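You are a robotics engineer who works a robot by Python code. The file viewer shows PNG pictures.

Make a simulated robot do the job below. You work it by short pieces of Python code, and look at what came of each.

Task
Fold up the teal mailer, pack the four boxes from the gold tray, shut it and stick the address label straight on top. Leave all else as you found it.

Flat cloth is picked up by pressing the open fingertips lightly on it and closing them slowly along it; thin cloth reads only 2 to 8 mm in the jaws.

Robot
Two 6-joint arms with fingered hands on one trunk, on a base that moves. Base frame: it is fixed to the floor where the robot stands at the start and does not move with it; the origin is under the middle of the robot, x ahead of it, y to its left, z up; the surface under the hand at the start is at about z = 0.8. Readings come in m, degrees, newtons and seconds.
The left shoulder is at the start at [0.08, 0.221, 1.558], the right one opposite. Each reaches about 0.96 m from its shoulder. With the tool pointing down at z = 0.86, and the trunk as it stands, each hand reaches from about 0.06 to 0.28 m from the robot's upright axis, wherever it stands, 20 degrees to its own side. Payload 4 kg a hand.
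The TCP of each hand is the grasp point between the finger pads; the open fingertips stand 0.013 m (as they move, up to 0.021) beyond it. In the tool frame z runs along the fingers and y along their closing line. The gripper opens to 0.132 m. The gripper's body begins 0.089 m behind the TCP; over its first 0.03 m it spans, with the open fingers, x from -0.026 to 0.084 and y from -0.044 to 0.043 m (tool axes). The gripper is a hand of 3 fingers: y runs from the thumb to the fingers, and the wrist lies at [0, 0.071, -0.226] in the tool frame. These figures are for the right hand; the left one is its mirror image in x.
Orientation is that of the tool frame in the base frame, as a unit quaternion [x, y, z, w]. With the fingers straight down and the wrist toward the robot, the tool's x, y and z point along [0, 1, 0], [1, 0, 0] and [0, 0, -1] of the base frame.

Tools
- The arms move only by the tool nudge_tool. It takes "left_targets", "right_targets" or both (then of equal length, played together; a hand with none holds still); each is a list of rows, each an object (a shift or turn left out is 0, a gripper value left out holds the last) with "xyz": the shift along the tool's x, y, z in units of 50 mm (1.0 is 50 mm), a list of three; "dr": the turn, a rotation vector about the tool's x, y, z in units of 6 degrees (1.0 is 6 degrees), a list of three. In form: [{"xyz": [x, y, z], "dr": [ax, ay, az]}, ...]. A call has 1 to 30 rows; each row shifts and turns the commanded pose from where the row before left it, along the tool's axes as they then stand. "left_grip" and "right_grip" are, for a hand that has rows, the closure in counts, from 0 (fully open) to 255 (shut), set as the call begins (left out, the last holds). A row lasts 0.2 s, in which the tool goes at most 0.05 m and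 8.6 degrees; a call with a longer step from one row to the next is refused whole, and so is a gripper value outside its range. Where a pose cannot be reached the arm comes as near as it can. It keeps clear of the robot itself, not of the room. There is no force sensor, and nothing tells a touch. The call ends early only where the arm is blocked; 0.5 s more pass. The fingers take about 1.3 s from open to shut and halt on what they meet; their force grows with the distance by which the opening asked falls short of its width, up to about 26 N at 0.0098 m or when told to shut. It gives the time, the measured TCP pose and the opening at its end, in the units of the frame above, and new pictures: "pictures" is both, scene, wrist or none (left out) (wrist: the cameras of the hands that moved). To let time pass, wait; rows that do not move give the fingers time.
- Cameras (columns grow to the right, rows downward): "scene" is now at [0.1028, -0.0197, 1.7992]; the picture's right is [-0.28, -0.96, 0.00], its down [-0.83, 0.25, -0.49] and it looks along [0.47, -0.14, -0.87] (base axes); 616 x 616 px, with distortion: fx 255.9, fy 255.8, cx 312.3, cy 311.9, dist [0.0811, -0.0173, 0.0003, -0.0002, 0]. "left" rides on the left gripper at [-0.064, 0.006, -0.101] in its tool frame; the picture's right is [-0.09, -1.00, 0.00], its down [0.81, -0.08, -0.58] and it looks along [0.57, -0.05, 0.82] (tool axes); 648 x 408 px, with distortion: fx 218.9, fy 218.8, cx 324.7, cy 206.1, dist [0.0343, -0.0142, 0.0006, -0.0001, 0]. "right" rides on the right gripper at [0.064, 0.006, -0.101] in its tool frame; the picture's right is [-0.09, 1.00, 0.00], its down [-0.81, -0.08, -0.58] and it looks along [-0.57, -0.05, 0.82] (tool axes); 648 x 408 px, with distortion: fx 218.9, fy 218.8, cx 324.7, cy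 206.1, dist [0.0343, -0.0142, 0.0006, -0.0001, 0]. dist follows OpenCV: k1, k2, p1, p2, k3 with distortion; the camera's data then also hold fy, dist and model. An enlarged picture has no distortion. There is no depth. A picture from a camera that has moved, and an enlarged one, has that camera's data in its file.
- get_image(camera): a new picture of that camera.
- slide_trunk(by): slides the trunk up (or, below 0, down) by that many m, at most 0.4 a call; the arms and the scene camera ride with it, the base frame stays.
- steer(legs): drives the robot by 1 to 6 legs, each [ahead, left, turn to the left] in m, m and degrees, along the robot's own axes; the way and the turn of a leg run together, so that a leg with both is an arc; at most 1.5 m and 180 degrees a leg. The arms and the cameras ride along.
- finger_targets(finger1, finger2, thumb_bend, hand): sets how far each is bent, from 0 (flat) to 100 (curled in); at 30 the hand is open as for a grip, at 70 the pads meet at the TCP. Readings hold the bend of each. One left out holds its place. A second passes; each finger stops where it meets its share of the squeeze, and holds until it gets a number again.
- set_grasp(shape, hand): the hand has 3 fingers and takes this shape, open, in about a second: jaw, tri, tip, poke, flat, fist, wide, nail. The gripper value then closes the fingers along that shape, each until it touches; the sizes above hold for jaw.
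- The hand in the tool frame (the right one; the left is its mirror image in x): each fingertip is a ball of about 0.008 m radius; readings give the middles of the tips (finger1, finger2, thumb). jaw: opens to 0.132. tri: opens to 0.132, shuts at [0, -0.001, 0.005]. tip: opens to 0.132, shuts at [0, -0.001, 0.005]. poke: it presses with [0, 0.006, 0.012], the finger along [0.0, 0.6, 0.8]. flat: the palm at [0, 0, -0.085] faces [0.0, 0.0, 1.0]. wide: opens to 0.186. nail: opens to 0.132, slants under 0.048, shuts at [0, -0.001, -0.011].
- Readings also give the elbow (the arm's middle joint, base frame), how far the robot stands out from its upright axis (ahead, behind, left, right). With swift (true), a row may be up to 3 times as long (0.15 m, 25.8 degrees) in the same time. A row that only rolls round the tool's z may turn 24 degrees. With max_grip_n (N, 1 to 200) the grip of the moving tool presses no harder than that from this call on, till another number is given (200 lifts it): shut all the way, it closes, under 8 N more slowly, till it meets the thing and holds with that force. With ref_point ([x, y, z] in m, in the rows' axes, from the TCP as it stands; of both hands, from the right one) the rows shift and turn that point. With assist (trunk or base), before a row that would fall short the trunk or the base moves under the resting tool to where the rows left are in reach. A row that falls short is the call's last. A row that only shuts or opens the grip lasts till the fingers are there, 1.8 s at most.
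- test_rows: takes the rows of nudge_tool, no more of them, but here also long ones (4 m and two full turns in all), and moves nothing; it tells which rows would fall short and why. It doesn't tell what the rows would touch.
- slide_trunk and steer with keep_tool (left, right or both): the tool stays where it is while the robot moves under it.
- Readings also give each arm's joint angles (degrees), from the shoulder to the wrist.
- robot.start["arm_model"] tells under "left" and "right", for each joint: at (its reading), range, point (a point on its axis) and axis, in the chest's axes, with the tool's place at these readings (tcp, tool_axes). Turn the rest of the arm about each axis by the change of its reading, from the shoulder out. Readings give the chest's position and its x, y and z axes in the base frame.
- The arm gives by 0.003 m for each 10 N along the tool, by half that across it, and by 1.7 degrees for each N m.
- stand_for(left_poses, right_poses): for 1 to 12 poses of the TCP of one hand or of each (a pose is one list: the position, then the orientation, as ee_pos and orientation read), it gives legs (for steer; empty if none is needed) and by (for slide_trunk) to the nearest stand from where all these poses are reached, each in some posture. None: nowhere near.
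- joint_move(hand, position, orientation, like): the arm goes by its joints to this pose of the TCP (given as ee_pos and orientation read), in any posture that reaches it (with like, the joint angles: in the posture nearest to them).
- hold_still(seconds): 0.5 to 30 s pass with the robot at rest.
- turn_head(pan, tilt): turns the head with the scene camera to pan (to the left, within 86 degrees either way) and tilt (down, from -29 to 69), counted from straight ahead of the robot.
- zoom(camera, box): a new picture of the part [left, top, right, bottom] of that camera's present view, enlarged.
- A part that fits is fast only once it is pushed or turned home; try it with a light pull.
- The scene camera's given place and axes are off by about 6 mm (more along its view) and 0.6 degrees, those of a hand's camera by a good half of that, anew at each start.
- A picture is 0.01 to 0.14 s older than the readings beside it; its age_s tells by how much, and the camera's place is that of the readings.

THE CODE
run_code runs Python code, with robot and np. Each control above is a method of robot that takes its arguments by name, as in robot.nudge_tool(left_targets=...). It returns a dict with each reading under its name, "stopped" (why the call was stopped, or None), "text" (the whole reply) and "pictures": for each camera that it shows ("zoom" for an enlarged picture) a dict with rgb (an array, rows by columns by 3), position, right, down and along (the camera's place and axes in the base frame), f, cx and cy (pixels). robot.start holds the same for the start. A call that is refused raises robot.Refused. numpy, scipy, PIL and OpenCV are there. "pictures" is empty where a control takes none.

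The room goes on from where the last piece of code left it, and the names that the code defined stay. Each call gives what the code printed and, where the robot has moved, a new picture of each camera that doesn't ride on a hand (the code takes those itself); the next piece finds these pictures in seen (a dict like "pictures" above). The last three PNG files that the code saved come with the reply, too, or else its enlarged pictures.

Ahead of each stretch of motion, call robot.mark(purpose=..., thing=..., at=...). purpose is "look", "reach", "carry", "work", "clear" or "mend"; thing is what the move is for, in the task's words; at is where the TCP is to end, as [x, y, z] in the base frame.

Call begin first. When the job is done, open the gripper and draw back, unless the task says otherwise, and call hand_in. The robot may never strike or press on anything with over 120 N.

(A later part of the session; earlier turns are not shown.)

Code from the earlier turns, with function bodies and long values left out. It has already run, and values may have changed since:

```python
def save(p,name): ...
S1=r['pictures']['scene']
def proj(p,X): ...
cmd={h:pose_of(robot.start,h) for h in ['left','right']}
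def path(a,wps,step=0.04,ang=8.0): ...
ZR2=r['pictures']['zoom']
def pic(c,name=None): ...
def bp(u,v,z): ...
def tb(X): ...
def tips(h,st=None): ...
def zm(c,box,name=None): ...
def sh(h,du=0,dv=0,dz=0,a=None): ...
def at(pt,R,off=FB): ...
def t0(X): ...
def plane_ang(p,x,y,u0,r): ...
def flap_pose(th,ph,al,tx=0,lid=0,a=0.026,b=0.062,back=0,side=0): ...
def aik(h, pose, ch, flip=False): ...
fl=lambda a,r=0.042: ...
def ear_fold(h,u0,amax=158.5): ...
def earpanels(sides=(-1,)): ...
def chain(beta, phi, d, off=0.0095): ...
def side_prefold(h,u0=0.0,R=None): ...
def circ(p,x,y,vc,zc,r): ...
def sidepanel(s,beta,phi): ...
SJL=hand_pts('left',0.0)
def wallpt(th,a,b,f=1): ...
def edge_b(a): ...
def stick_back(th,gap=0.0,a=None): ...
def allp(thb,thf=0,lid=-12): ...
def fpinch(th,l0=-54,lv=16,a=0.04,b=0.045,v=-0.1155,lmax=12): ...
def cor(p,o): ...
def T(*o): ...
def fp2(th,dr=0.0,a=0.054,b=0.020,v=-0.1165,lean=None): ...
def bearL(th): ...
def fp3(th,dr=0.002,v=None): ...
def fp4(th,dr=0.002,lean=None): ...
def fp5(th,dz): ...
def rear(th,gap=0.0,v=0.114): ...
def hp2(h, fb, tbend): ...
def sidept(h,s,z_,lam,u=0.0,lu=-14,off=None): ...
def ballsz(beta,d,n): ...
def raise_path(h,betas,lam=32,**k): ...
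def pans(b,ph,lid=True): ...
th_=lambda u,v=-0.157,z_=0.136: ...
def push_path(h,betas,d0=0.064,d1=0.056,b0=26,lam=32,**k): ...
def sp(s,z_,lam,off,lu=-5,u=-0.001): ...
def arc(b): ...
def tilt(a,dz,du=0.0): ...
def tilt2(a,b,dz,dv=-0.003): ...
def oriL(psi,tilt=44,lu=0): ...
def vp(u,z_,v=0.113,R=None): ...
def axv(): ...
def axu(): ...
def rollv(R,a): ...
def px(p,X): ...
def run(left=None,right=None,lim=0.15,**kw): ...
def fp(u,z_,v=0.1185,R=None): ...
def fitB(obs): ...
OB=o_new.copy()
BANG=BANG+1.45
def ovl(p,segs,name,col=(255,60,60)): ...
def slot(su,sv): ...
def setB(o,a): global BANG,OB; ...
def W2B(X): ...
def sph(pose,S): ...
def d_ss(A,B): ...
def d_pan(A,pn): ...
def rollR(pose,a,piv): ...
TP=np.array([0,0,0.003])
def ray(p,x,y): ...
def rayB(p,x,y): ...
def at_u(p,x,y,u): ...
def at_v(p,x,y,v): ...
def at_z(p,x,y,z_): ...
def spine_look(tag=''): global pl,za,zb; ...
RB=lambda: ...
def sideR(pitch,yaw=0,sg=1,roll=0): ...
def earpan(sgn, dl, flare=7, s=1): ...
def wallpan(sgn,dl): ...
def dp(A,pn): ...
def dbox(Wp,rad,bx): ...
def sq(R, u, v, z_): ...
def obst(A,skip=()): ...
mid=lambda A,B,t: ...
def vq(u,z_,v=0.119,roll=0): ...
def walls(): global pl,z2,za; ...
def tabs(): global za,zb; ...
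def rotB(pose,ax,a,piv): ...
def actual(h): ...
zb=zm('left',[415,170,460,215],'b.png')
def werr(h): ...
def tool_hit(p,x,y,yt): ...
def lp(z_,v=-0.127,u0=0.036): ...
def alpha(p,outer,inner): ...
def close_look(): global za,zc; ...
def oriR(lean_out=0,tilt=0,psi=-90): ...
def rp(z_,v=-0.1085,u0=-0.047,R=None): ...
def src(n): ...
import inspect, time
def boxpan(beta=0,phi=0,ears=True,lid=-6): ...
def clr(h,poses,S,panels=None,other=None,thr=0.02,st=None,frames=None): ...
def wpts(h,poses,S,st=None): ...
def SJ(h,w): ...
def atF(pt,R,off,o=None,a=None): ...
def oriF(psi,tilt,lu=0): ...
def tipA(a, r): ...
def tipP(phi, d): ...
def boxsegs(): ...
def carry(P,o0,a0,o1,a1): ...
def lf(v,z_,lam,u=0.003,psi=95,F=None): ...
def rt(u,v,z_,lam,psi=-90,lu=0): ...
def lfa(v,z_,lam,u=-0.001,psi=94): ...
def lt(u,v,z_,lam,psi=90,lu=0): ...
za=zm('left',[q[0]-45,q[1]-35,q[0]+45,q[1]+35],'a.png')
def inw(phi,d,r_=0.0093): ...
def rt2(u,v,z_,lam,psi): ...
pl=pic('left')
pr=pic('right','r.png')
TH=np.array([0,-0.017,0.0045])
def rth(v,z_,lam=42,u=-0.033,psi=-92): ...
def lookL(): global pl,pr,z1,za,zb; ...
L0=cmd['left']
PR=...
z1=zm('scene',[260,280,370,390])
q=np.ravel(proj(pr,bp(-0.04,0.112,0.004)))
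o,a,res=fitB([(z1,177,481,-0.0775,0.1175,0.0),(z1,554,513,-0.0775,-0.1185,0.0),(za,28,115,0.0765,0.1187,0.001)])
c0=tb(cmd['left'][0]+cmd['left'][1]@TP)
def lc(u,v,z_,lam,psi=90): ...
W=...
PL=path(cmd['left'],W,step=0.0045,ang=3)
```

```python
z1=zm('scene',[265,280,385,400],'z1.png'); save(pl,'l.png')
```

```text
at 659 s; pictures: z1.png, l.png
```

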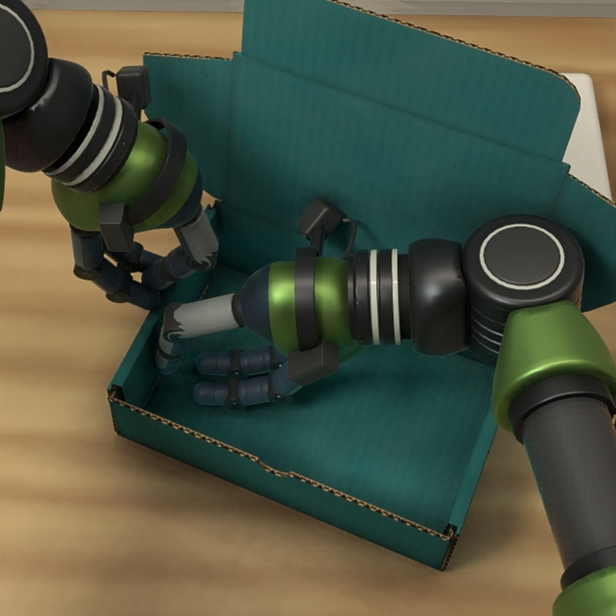

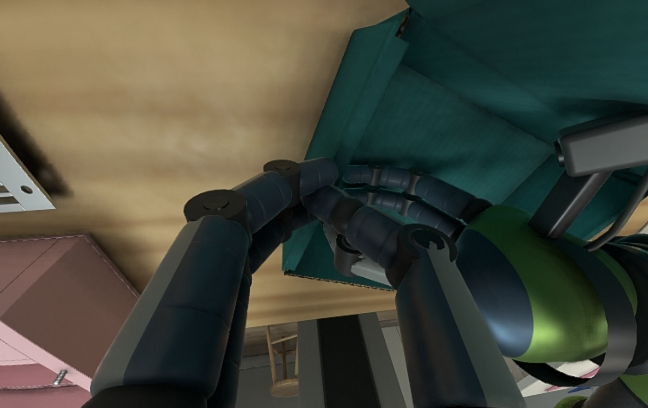

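```python
OBp,BANGp=OB.copy(),BANG
o,a,res=fitB([(z1,115,433,-0.0775,0.1175,0.0),(z1,442,571,-0.0775,-0.1185,0.0),(za,566,203,0.0765,0.1175,0.001)]); print(tb(np.r_[o,0.8]),a-BANG,res)
setB(o,a); print(BANG)
print('R',tips('right').round(4)); print('L',tips('left').round(4))
ovl(z1,boxsegs(),'o1.png')
q=np.ravel(proj(pl,bp(0.0765,0.113,0.072))); za=zm('left',[q[0]-40,q[1]-30,q[0]+40,q[1]+30],'a.png')
zc=zm('right',[140,100,260,220],'c.png')
```

```text
[-0.0362 -0.0028  0.    ] -18.893850661229457 [[-0.1  2.4]
 [-0.4 -1. ]
 [ 0.4 -1.4]]
-45.4130413539437
R [[-0.0123  0.0804  0.0177]
 [-0.0345  0.0706  0.0187]
 [-0.0328  0.1004  0.0426]]
L [[ 0.0096  0.124   0.0853]
 [-0.0157  0.1219  0.083 ]
 [-0.0035  0.1219  0.0895]]
at 659 s; pictures: o1.png, a.png, c.png
```

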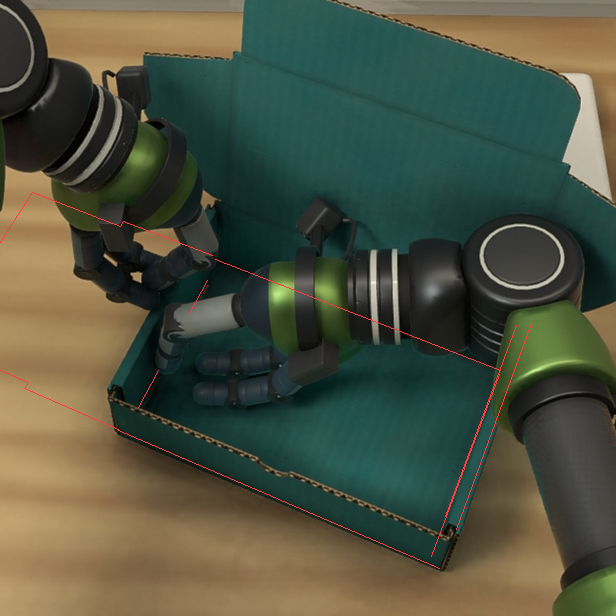

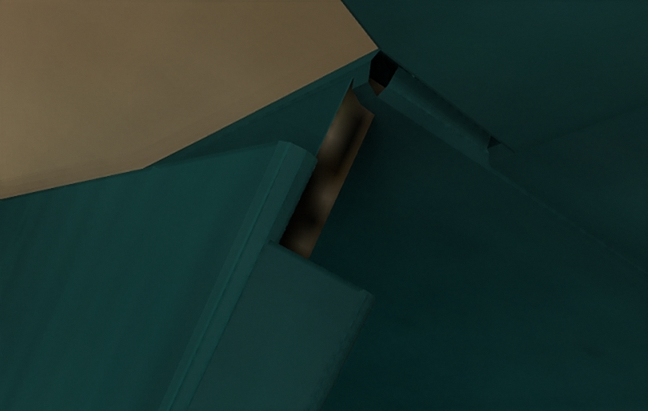

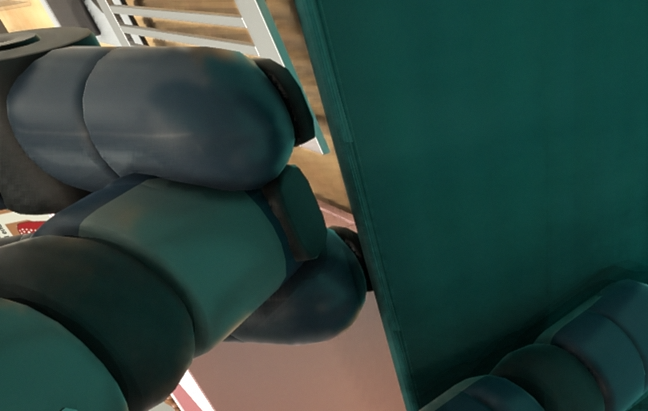

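```python
c0=tb(cmd['left'][0]+cmd['left'][1]@TP); print(c0, tb(cmd['right'][0]+cmd['right'][1]@TH))
R0=cmd['right']
PR=[sh('right',0,0,dz,R0) for dz in (-0.004,-0.008,-0.011,-0.0135)]
clr('right',PR,SJ('right',0.018),{k:v for k,v in boxpan(90,180).items() if k[:2] not in('fe','be')},other=wpts('left',[actual('left')],SJL))
W=[lc(0.0,0.107,0.089,8,102),lc(0.001,0.104,0.089,8,96),lc(0.001,0.104,0.068,8,96)]
clr('left',W,SJL,other=wpts('right',[PR[-1]],SJ('right',0.018)),panels={k:v for k,v in boxpan(90,180).items() if k in('lid','flapL')});
```

```text
[-0.0022  0.1106  0.085 ] [-0.0327  0.1052  0.0415]
right n 4 worst 0.0000 min [ -8.   9.  69.  84. -78.  80.] max [ -8.  10.  71.  84. -77.  82.] end [ -8.  10.  69.  84. -77.  80.]
  clear: {'bench': (-0.0032, 3, 0), 'other': (0.0064, 2, 22), 'bw': (0.0087, 3, 33), 'lid': (-0.0116, 3, 32), 'flapR': (-0.011, 3, 32), 'rwo': (0.0082, 3, 32), 'rwi': (0.0067, 3, 32), 'floor': (-0.0057, 3, 0), 'outer+1': (0.0024, 3, 18), 'inner+1': (-0.0056, 3, 18)} jstep [0. 0. 1. 0. 0. 1.]
left n 3 worst 0.0000 min [  -9.   18.   80.   49. -105.   91.] max [  -8.   20.   85.   50. -102.   98.] end [  -9.   20.   80.   49. -103.   91.]
  clear: {'other': (-0.0006, 2, 22), 'flapL': (0.0168, 2, 33)} jstep [1. 2. 3. 1. 4. 4.]
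at 659 s; pictures: none, as the robot has not moved
```

```python
PL=[cmd['left']]*4+[lc(-0.002,0.1105,0.0875,8,107),lc(-0.001,0.110,0.0893,8,103),lc(0.001,0.108,0.0893,8,99),lc(0.003,0.1055,0.0885,8,96),lc(0.004,0.1045,0.087,8,95)]
robot.mark(purpose='work',thing='teal mailer left wall top (press the tabs home)',at=list(map(float,PL[-1][0])))
r=run(left=PL,right=PR)
lookL(); z1=zm('scene',[265,280,385,400]); ovl(z1,boxsegs(),'o1.png')
```

```text
left [0.6989 0.1667 0.8892] err [ 3.5  5.2 -0.8] 1.2deg w 0.0 bend [73.0, 69.0, 73.0] q [-8.7, 20.6, 0.0, 82.0, 48.4, -106.8, 92.3]
right [0.6601 0.1669 0.8261] err [-3.4 -6.6  6.1] 0.1deg w 0.0163 bend [65.0, 65.0, 65.0] q [-7.6, 9.0, 0.0, 71.4, 83.7, -78.6, 81.8]
t 661.5 stopped None
R [[-0.0101  0.0795  0.0101]
 [-0.0326  0.0718  0.0098]
 [-0.0308  0.0979  0.0352]] (array([ 2.3, -7.1,  6.1]), array([0.02, 0.07, 0.07])) [[0.0121, 0.0174, 0.0058], [-0.0117, 0.0169, 0.0067], [-0.0005, -0.0177, 0.0037]]
L [[ 0.0146  0.1142  0.086 ]
 [-0.0103  0.1189  0.0824]
 [ 0.0019  0.1167  0.0895]] (array([-1.3,  6.1, -0.8]), array([ 1.09,  0.48, -0.3 ])) [[-0.0121, 0.0025, 0.0028], [0.0123, 0.0097, 0.0058], [0.0003, 0.0056, -0.001]]
at 662 s; pictures: scene, a.png, b.png, o1.png
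```

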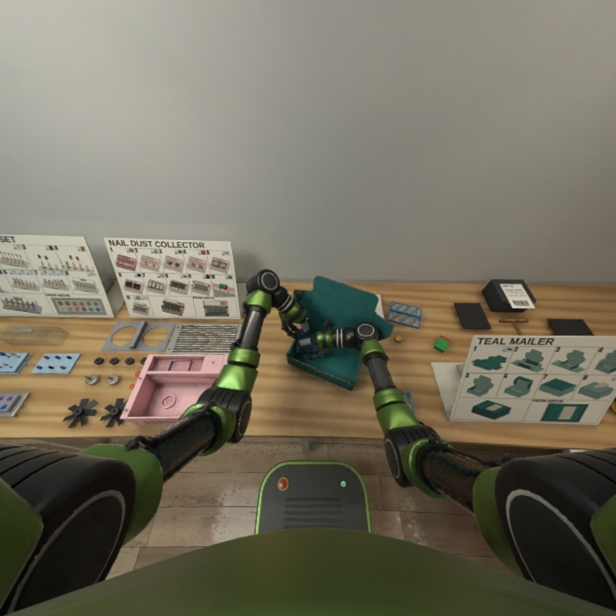

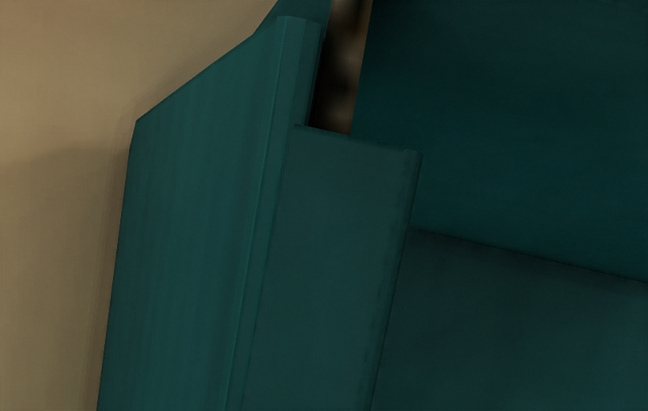

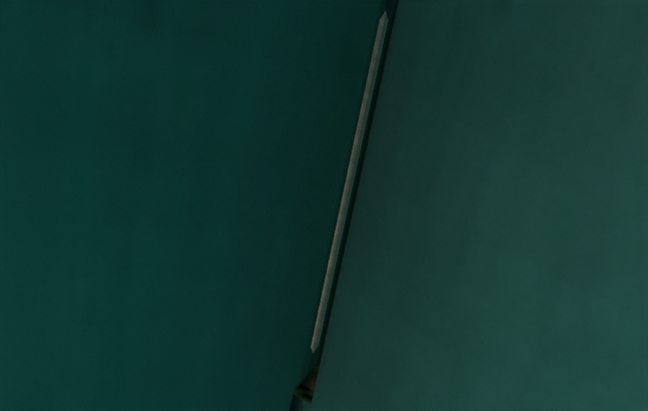

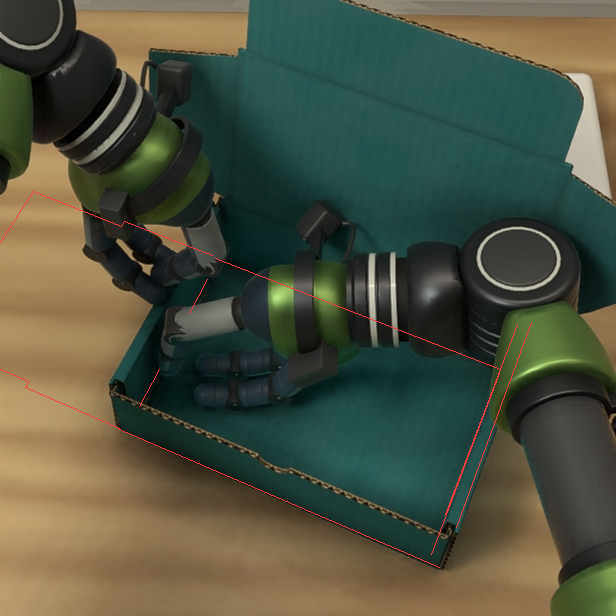

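```python
zc=zm('right',[130,90,250,210],'c.png'); zd=zm('left',[270,130,370,230],'d.png')
print(at_z(za,422,155,0.0775),at_z(za,373,410,0.0775),at_z(za,292,126,0.0775),at_z(za,240,410,0.0775), at_z(za,135,122,0.001))
```

```text
[0.0746 0.1083 0.0775] [0.0629 0.1081 0.0775] [0.0745 0.1156 0.0775] [0.0616 0.1159 0.0775] [0.0792 0.1167 0.001 ]
at 662 s; pictures: c.png, d.png
```

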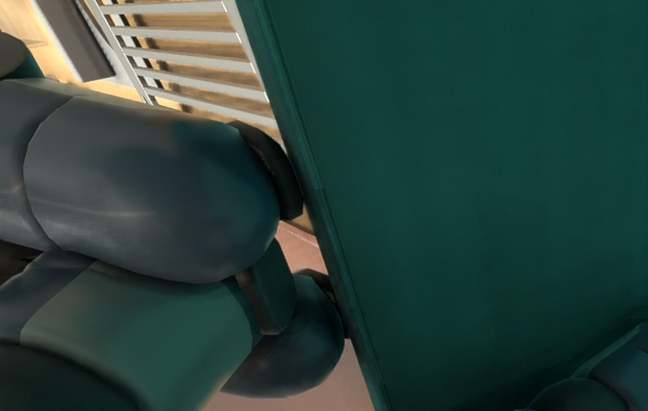

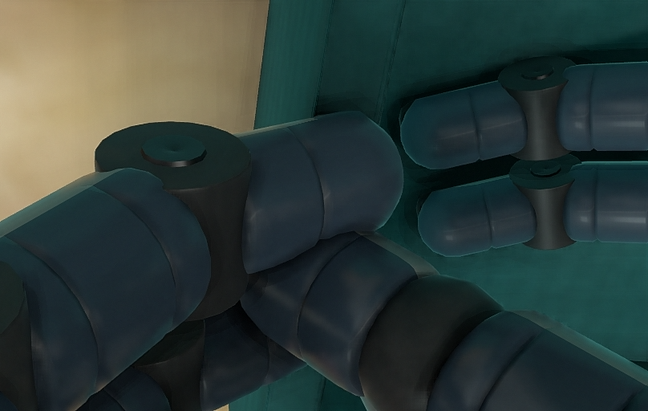

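```python
def lc(u,v,z_,lam,psi=90,lu=0): return at((u,v,z_),oriL(psi,lam,lu),TP)
PL=[lc(0.004,0.106,0.0878,8,95,3.5),lc(0.004,0.1065,0.0895,8,95,6),lc(0.004,0.1055,0.0912,8,95,6),lc(0.004,0.1045,0.0905,8,95,3),lc(0.004,0.104,0.088,8,95,0)]
r=run(left=PL)
lookL(); zc=zm('right',[130,90,250,210],'c.png')
print(at_z(za,422,155,0.0775))
```

```text
left [0.6971 0.1622 0.8885] err [ 2.   1.  -2.5] 0.4deg w 0.0 bend [73.0, 72.0, 74.0] q [-8.9, 20.2, 0.0, 82.1, 49.1, -106.0, 92.1]
right [0.6603 0.1697 0.8258] err [-3.2 -3.8  5.8] 0.4deg w 0.0185 bend [65.0, 65.0, 64.0] q [-8.0, 9.0, 0.0, 71.4, 83.6, -78.3, 81.8]
t 664.0 stopped None
R [[-0.0122  0.0812  0.0111]
 [-0.0354  0.0733  0.0112]
 [-0.032   0.1011  0.0361]] (array([ 0.4, -5. ,  5.8]), array([-0.12,  0.01,  0.33])) [[0.0117, 0.0168, 0.0046], [-0.0128, 0.0159, 0.0054], [0.0006, -0.0191, 0.0033]]
L [[ 0.0165  0.1097  0.0854]
 [-0.0078  0.1065  0.0844]
 [ 0.0044  0.1116  0.0897]] (array([ 0.7,  2.2, -2.5]), array([ 0.27,  0.09, -0.27])) [[-0.0121, 0.0025, 0.0028], [0.0124, 0.0015, 0.0039], [-0.0002, 0.0048, -0.0019]]
[0.0745 0.1082 0.0775]
at 665 s; pictures: scene, a.png, b.png, c.png
```

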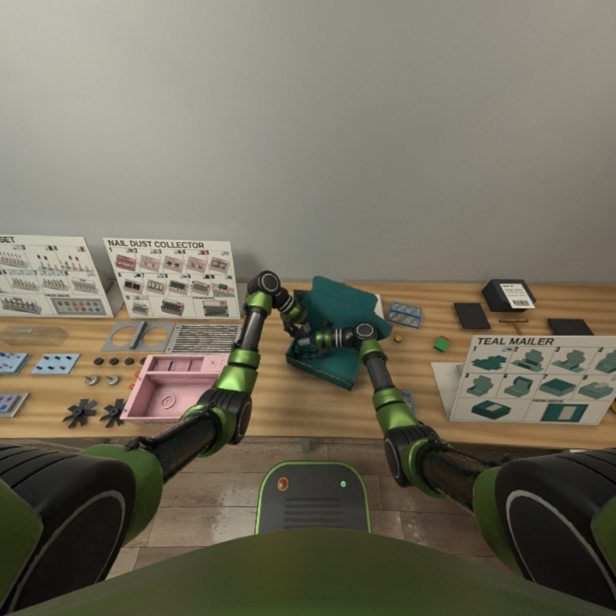

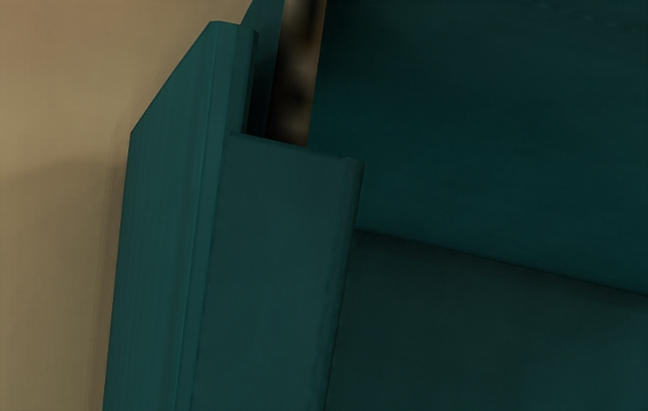

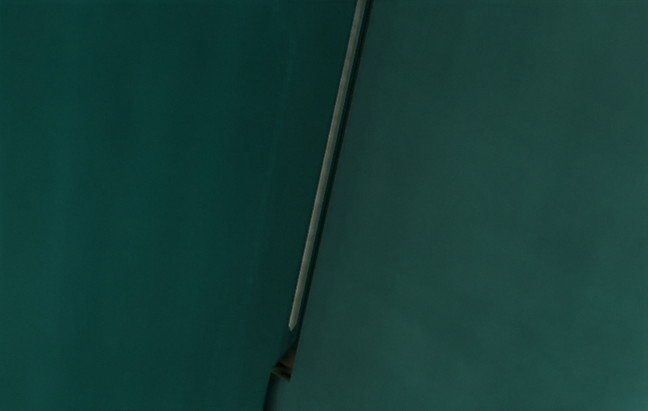

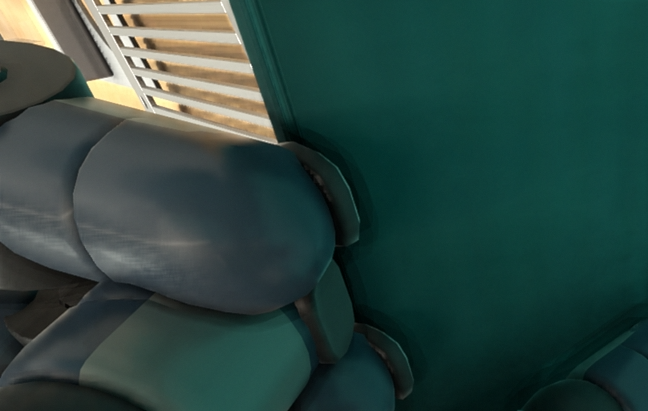

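```python
print(at_z(za,363,162,0.0775),at_z(za,326,410,0.0775))
PL=[lc(0.005,0.1065,0.0895,8,92),lc(0.005,0.1075,0.0885,8,90)]+[lc(0.005,0.1075,z_,8,90) for z_ in (0.085,0.082,0.079,0.076,0.073,0.071)]
r=run(left=PL)
lookL(); zc=zm('right',[130,90,250,210],'c.png')
```

```text
[0.0737 0.1113 0.0775] [0.0626 0.1112 0.0775]
left [0.7001 0.1635 0.8851] err [ 1.8  0.6 11.1] 0.6deg w 0.0 bend [74.0, 74.0, 76.0] q [-8.8, 22.4, 0.0, 78.1, 48.6, -108.6, 87.0]
right [0.6612 0.1724 0.8261] err [-2.3 -1.1  6.1] 0.4deg w 0.0186 bend [65.0, 65.0, 65.0] q [-8.1, 9.5, 0.0, 70.4, 83.8, -78.3, 81.3]
t 669.0 stopped None
R [[-0.0134  0.0838  0.0115]
 [-0.0366  0.0759  0.0114]
 [-0.0336  0.1018  0.0348]] (array([-0.8, -2.4,  6.1]), array([ 0.11, -0.14,  0.36])) [[0.0117, 0.0168, 0.0046], [-0.0128, 0.0159, 0.0054], [-0.0003, -0.0168, 0.0034]]
L [[ 0.0172  0.1091  0.0828]
 [-0.0062  0.1096  0.0832]
 [ 0.0064  0.1138  0.0873]] (array([ 0.8,  1.7, 11.1]), array([ 0.42, -0.34, -0.34])) [[-0.0114, -0.0002, 0.0024], [0.012, 0.0001, 0.0018], [-0.0006, 0.0038, -0.0027]]
at 669 s; pictures: scene, a.png, b.png, c.png
```

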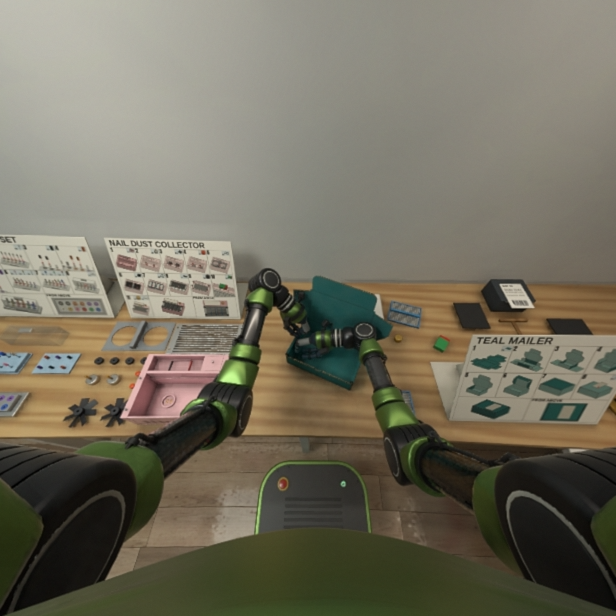

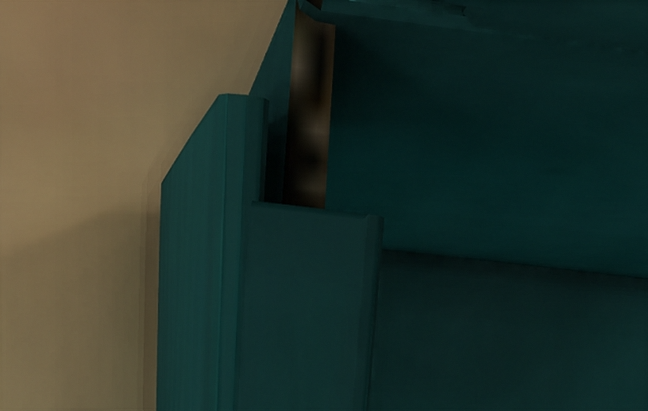

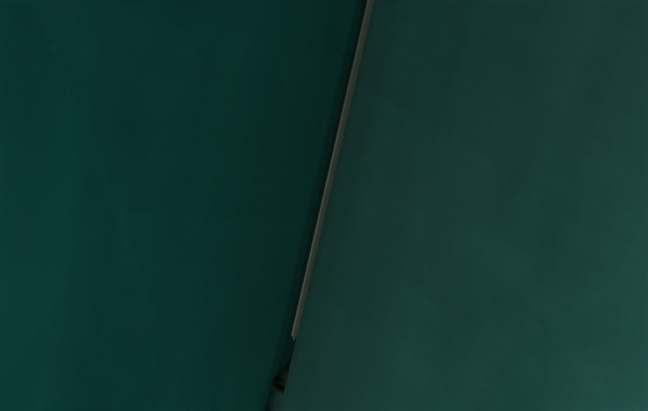

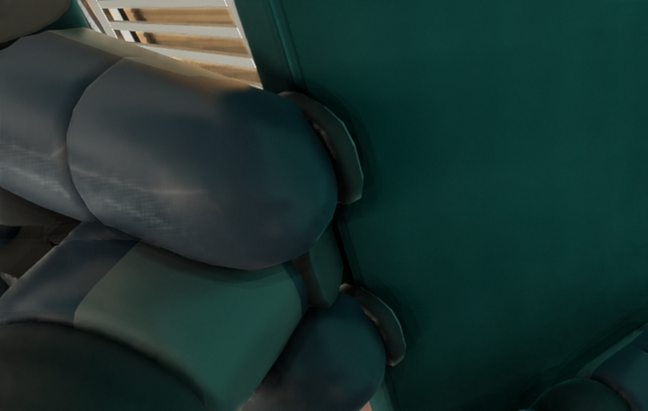

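```python
def tabsL():
    global zb,zc
    p=pic('right')
    q=np.ravel(proj(p,bp(0.028,0.110,0.003))); zb=zm('right',[q[0]-22,q[1]-22,q[0]+22,q[1]+14],'b.png')
    q=np.ravel(proj(p,bp(-0.04,0.110,0.003))); zc=zm('right',[q[0]-30,q[1]-25,q[0]+30,q[1]+25],'c.png')
tabsL(); save(pl,'l.png')
```

```text
at 669 s; pictures: b.png, c.png, l.png
```

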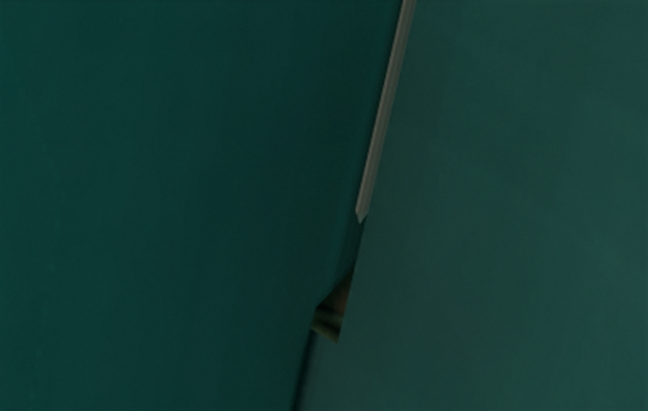

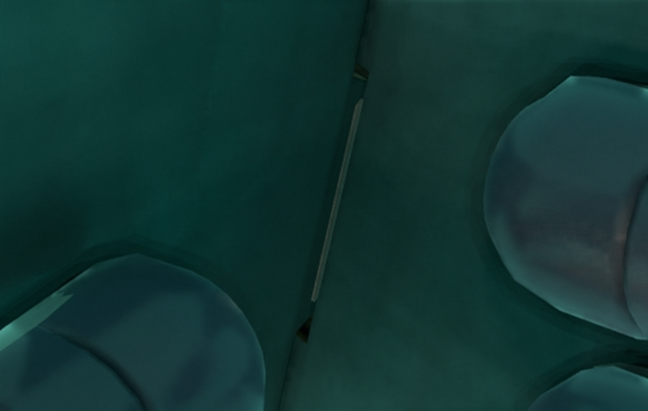

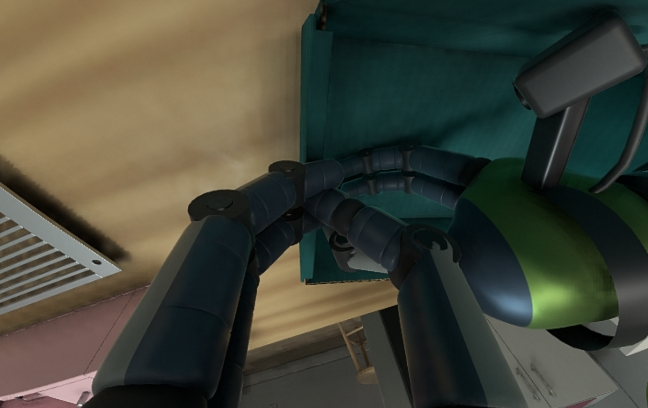

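```python
R0=cmd['right']
PR=[sh('right',0,dv,dz,R0) for dv,dz in ((0.0015,0.001),(0.003,0.002),(0.0045,0.002),(0.0055,0.002))]
PL=[lc(0.005,0.1075,z_,8,90) for z_ in (0.070,0.069,0.068,0.067)]
r=run(left=PL,right=PR)
lookL(); tabsL()
```

```text
left [0.7008 0.1628 0.8843] err [ 2.5 -0.1 14.3] 0.8deg w 0.0 bend [74.0, 74.0, 78.0] q [-8.8, 22.4, 0.0, 77.9, 48.4, -108.4, 86.8]
right [0.6622 0.1721 0.8278] err [-5.3 -5.3  5.8] 0.4deg w 0.0192 bend [63.0, 63.0, 65.0] q [-8.4, 9.5, 0.0, 70.6, 83.8, -77.9, 81.7]
t 670.5 stopped None
R [[-0.0121  0.0843  0.0116]
 [-0.0336  0.0744  0.0114]
 [-0.0327  0.1023  0.0365]] (array([ 0.1, -7.4,  5.8]), array([ 0.05, -0.05,  0.4 ])) [[0.0121, 0.018, 0.0056], [-0.0115, 0.019, 0.005], [-0.0003, -0.0168, 0.0034]]
L [[ 0.0182  0.1091  0.082 ]
 [-0.0052  0.1096  0.0824]
 [ 0.0069  0.115   0.0866]] (array([ 1.8,  1.7, 14.3]), array([ 0.53, -0.3 , -0.45])) [[-0.0114, -0.0002, 0.0024], [0.012, 0.0001, 0.0018], [-0.0001, 0.005, -0.003]]
at 670 s; pictures: scene, a.png, b.png, c.png
```

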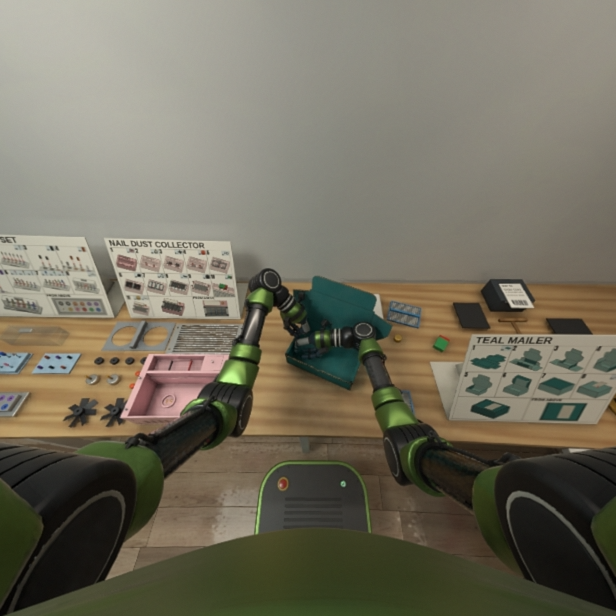

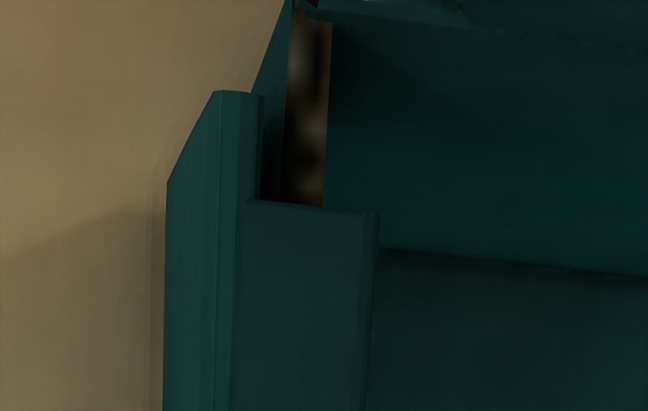

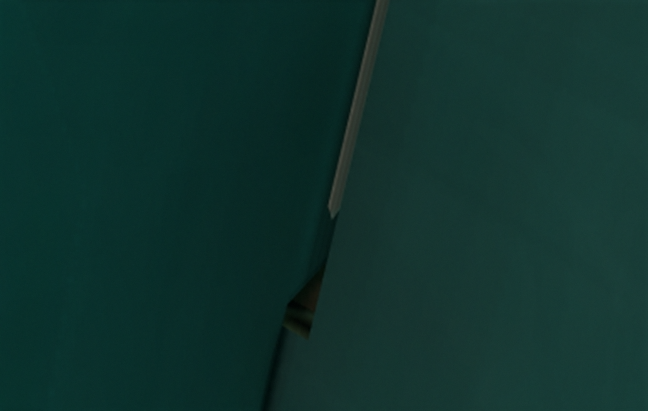

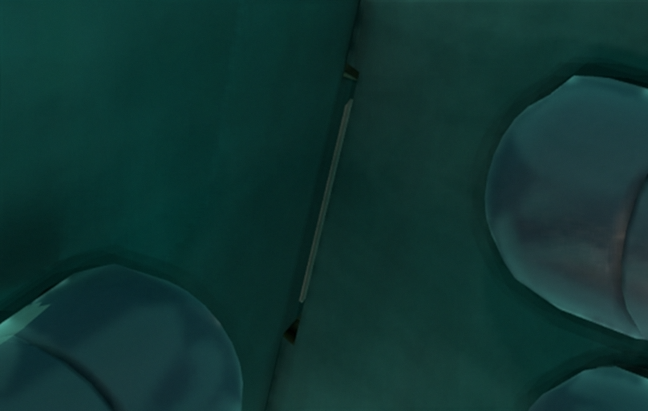

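```python
ps=pic('scene')
q=np.ravel(proj(ps,bp(-0.03,-0.108,0.003))); za=zm('scene',[q[0]-18,q[1]-18,q[0]+18,q[1]+18],'a.png')
q=np.ravel(proj(ps,bp(0.0,0.108,0.003))); zb=zm('scene',[q[0]-18,q[1]-18,q[0]+18,q[1]+18],'b.png')
pr=pic('right','r.png')
print(tb(pr['position']),tb(pl['position']))
```

```text
[0.0642 0.0418 0.1017] [0.0697 0.1263 0.1789]
at 670 s; pictures: a.png, b.png, r.png
```

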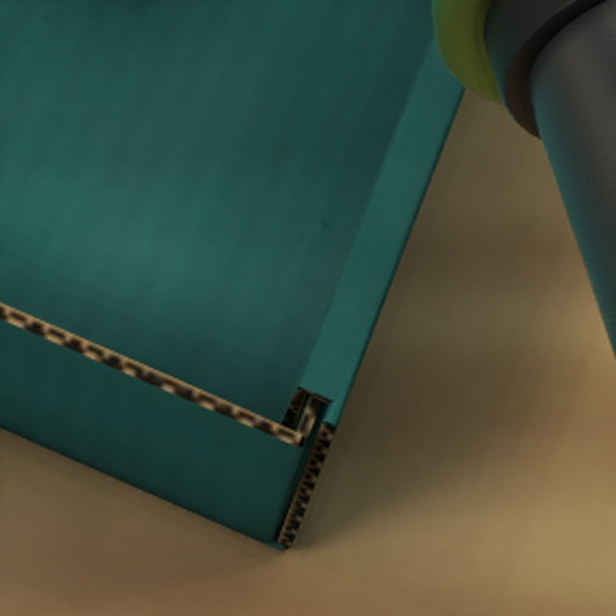

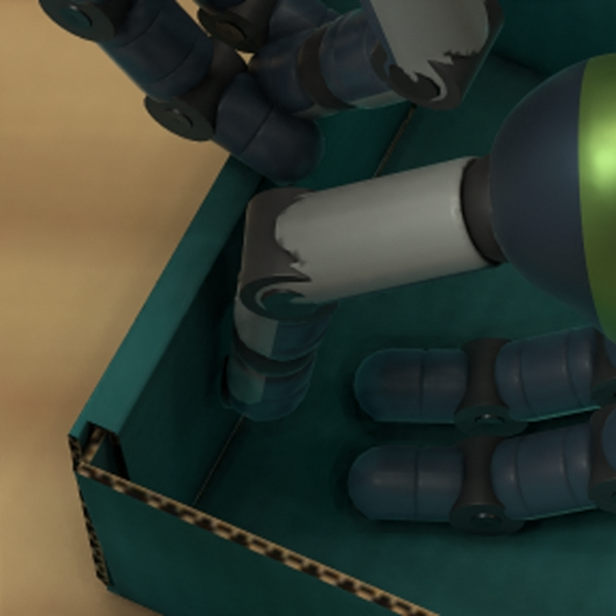

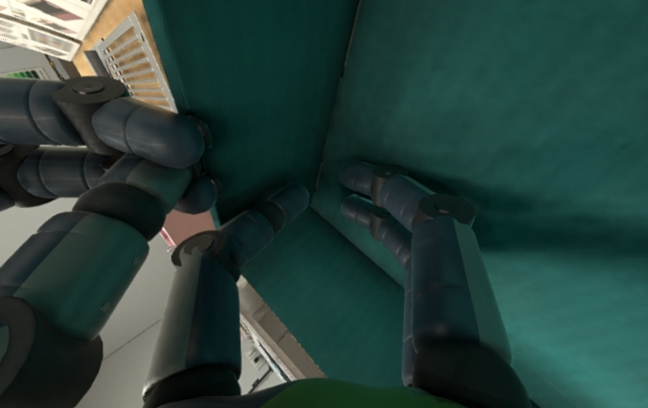

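```python
R0=cmd['right']
PL=[lc(0.005,0.1075,z_,8,90) for z_ in (0.074,0.082,0.090,0.098)]+[lc(0.005,0.112,0.108,8,92)]
PR=[R0]*2+[sh('right',0,dv,dz,R0) for dv,dz in ((-0.004,0.002),(-0.008,0.006),(-0.012,0.010))]
robot.mark(purpose='clear',thing='teal mailer left wall',at=list(map(float,PL[-1][0])))
r=run(left=PL,right=PR)
lookL(); tabsL()
```

```text
left [0.7034 0.1666 0.9091] err [ 1.9  0.6 -1.9] 0.5deg w 0.0 bend [74.0, 73.0, 75.0] q [-8.3, 21.9, 0.0, 83.0, 49.9, -110.6, 91.8]
right [0.6565 0.1662 0.8317] err [-2.4 -2.8 -0.3] 0.4deg w 0.0181 bend [64.0, 64.0, 64.0] q [-7.3, 8.0, 0.0, 73.8, 83.6, -79.2, 83.3]
t 672.1 stopped None
R [[-0.012   0.076   0.0154]
 [-0.0346  0.0674  0.0154]
 [-0.033   0.097   0.0418]] (array([ 0.3, -3.6, -0.3]), array([0.1 , 0.34, 0.27])) [[0.0121, 0.018, 0.0056], [-0.0121, 0.0178, 0.0059], [0.0002, -0.0199, 0.0044]]
L [[ 0.0183  0.1138  0.1065]
 [-0.0065  0.1147  0.1064]
 [ 0.0059  0.1183  0.1098]] (array([ 0.9,  1.8, -1.9]), array([ 0.33,  0.02, -0.36])) [[-0.0123, -0.0004, 0.0027], [0.0124, 0.0012, 0.0026], [-0.0001, 0.004, -0.0012]]
at 672 s; pictures: scene, a.png, b.png, c.png
```

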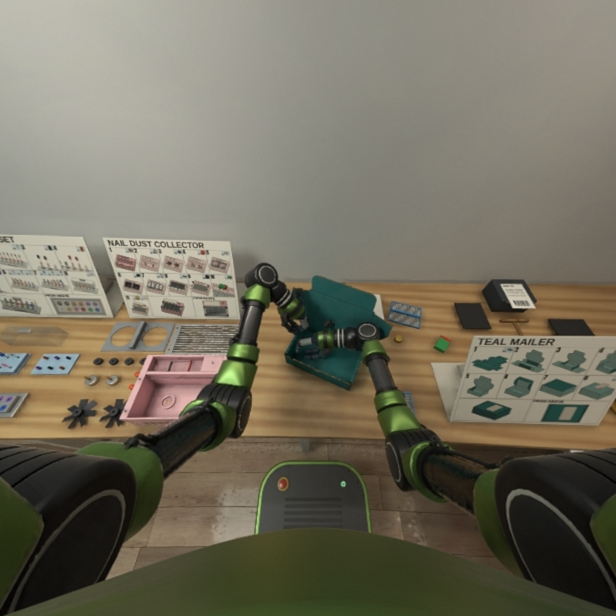

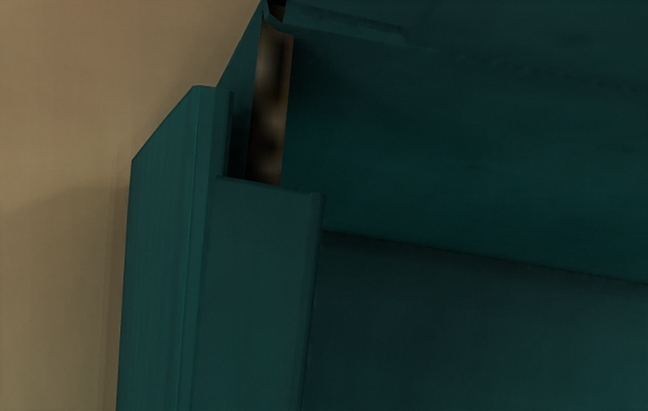

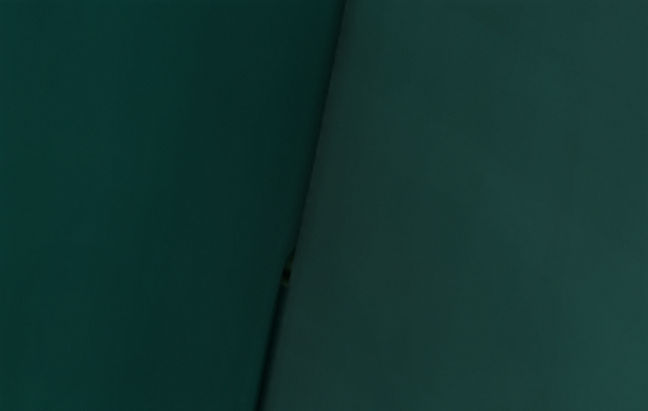

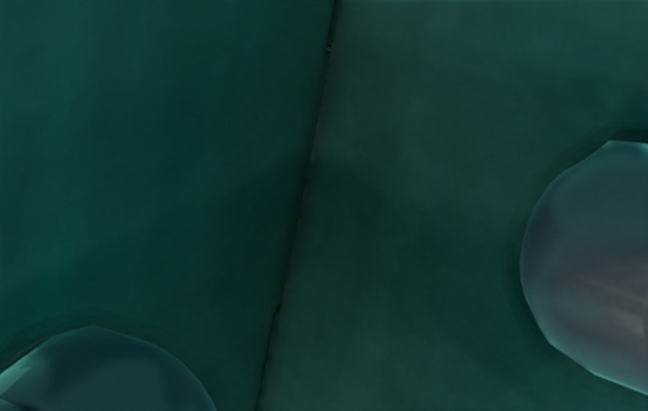

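```python
import os,glob
for f in sorted(glob.glob('*.png'),key=os.path.getmtime): print(f,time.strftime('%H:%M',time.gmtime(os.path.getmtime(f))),end='; ')
print(os.getcwd())
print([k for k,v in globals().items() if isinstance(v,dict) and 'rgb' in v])
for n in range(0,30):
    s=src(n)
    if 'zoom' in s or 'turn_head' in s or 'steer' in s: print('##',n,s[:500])
save(robot.start['pictures']['scene'],'st.png')
```

```text
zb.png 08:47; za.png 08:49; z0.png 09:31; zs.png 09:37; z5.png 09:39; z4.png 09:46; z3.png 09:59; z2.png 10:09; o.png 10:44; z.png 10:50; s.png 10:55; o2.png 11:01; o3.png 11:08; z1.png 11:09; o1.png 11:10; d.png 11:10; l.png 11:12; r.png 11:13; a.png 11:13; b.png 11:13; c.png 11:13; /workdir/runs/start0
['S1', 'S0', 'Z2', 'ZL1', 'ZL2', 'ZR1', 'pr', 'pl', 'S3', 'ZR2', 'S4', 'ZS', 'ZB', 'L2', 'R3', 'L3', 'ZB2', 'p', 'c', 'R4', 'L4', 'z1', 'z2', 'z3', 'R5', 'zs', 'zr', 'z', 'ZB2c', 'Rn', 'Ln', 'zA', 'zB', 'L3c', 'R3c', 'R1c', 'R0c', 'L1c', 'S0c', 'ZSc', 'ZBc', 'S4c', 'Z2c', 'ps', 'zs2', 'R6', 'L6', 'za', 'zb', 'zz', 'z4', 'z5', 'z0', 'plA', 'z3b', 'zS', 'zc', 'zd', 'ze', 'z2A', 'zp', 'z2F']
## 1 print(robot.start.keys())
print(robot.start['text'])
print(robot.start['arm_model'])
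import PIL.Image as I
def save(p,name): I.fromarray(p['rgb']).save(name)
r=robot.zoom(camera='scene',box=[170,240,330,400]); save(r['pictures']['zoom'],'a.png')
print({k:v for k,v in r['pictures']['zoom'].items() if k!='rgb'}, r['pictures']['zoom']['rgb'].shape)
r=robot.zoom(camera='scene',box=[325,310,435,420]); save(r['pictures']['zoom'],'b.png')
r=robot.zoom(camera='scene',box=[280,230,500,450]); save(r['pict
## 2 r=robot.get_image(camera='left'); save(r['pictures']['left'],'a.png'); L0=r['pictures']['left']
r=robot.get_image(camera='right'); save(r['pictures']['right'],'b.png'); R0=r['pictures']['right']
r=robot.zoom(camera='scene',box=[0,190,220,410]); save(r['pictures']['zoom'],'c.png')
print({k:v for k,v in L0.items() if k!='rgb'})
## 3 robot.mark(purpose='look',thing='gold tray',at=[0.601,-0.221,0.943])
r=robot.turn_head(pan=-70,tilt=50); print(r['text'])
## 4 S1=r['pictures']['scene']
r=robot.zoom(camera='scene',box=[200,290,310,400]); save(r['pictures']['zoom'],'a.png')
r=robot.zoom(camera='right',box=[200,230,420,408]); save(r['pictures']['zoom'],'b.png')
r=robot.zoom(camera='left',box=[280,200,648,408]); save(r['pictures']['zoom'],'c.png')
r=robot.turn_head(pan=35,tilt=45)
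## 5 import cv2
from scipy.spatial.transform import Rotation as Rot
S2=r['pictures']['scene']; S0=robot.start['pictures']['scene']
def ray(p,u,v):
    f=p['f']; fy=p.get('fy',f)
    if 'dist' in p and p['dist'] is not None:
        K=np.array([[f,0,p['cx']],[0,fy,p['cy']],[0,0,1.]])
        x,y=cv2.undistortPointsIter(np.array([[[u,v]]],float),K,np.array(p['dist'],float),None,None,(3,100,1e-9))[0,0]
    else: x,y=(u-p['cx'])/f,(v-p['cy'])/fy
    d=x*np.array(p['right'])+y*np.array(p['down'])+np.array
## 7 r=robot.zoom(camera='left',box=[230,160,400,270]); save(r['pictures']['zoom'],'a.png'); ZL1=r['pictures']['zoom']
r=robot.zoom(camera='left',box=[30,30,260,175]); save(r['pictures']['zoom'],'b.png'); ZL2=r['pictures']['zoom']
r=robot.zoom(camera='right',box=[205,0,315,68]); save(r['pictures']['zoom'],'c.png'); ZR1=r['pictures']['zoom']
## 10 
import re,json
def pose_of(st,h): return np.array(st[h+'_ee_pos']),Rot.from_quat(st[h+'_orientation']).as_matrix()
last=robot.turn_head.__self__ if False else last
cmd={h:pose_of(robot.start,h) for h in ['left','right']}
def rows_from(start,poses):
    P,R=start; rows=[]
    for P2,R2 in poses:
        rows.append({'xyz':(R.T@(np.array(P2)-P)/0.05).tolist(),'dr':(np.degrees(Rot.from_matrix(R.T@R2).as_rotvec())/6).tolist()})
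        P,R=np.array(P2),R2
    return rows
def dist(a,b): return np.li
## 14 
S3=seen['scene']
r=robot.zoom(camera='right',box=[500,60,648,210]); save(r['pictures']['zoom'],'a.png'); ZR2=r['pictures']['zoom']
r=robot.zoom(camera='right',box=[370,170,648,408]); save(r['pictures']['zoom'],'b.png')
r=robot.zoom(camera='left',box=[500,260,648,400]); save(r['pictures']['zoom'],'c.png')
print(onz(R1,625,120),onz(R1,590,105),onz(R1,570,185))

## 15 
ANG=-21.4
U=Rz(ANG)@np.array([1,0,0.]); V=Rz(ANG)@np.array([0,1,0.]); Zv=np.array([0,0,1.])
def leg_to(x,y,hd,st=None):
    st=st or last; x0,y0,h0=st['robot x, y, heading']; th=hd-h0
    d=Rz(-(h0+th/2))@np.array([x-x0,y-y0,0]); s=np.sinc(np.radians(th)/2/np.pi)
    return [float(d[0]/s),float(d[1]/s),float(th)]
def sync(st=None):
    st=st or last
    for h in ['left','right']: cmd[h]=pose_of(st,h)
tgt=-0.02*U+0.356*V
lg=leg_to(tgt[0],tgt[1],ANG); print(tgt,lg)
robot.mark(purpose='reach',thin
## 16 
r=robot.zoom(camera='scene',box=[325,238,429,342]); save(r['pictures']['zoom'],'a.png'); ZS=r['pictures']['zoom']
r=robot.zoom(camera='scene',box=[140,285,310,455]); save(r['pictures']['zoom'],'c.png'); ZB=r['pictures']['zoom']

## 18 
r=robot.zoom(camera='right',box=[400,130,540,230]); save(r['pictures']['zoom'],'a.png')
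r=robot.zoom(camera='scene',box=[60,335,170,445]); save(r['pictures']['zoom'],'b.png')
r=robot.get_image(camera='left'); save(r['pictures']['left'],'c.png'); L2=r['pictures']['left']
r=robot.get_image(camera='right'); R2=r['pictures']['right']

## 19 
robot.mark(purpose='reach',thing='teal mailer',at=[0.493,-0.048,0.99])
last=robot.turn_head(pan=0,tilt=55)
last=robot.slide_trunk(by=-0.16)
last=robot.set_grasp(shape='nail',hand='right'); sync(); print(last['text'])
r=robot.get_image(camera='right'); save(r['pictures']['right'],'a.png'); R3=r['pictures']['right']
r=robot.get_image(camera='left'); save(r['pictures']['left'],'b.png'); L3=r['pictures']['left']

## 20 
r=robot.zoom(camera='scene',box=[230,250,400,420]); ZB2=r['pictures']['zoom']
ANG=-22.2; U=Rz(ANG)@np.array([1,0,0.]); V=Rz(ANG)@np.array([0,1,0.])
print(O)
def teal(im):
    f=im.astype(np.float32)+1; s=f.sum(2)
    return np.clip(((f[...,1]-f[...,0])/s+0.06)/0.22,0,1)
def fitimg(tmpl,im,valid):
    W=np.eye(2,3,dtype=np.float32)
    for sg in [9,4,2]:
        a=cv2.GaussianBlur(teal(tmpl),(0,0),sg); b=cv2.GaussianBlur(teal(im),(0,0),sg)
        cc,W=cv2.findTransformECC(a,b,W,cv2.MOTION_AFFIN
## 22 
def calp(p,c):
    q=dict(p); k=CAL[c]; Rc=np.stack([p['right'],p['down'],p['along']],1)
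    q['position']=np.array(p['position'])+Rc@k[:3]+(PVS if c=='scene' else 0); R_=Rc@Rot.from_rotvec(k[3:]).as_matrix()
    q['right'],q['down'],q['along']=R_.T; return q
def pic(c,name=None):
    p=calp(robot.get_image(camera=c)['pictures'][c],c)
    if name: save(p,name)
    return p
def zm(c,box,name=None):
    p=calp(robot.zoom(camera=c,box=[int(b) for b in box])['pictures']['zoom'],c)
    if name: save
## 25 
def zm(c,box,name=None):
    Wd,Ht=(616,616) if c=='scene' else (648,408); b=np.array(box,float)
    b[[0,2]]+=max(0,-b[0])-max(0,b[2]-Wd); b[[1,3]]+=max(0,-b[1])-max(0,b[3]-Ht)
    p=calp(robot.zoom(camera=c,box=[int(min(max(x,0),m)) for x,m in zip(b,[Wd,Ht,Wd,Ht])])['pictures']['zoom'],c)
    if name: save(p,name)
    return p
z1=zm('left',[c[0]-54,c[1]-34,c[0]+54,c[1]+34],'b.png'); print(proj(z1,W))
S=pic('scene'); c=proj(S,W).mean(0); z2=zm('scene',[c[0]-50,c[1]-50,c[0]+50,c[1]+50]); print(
at 672 s; pictures: st.png
```

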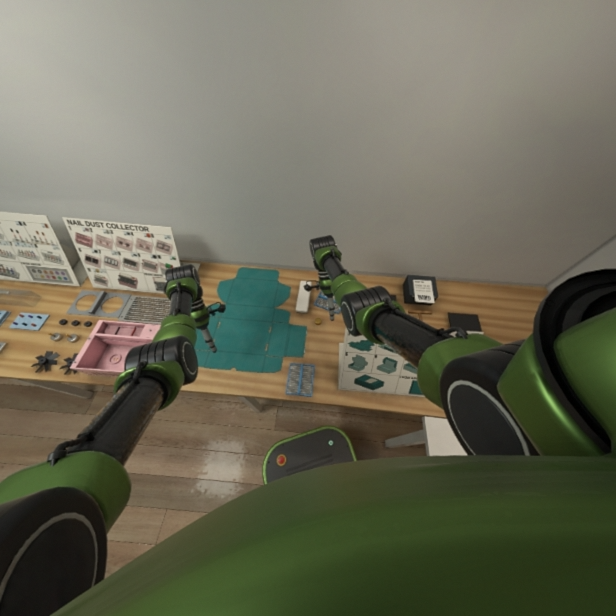

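```python
save(ZR2,'a.png'); save(S1,'b.png')
zsheet=zm('scene',[446,322,616,432],'c.png')
```

```text
at 672 s; pictures: a.png, b.png, c.png
```

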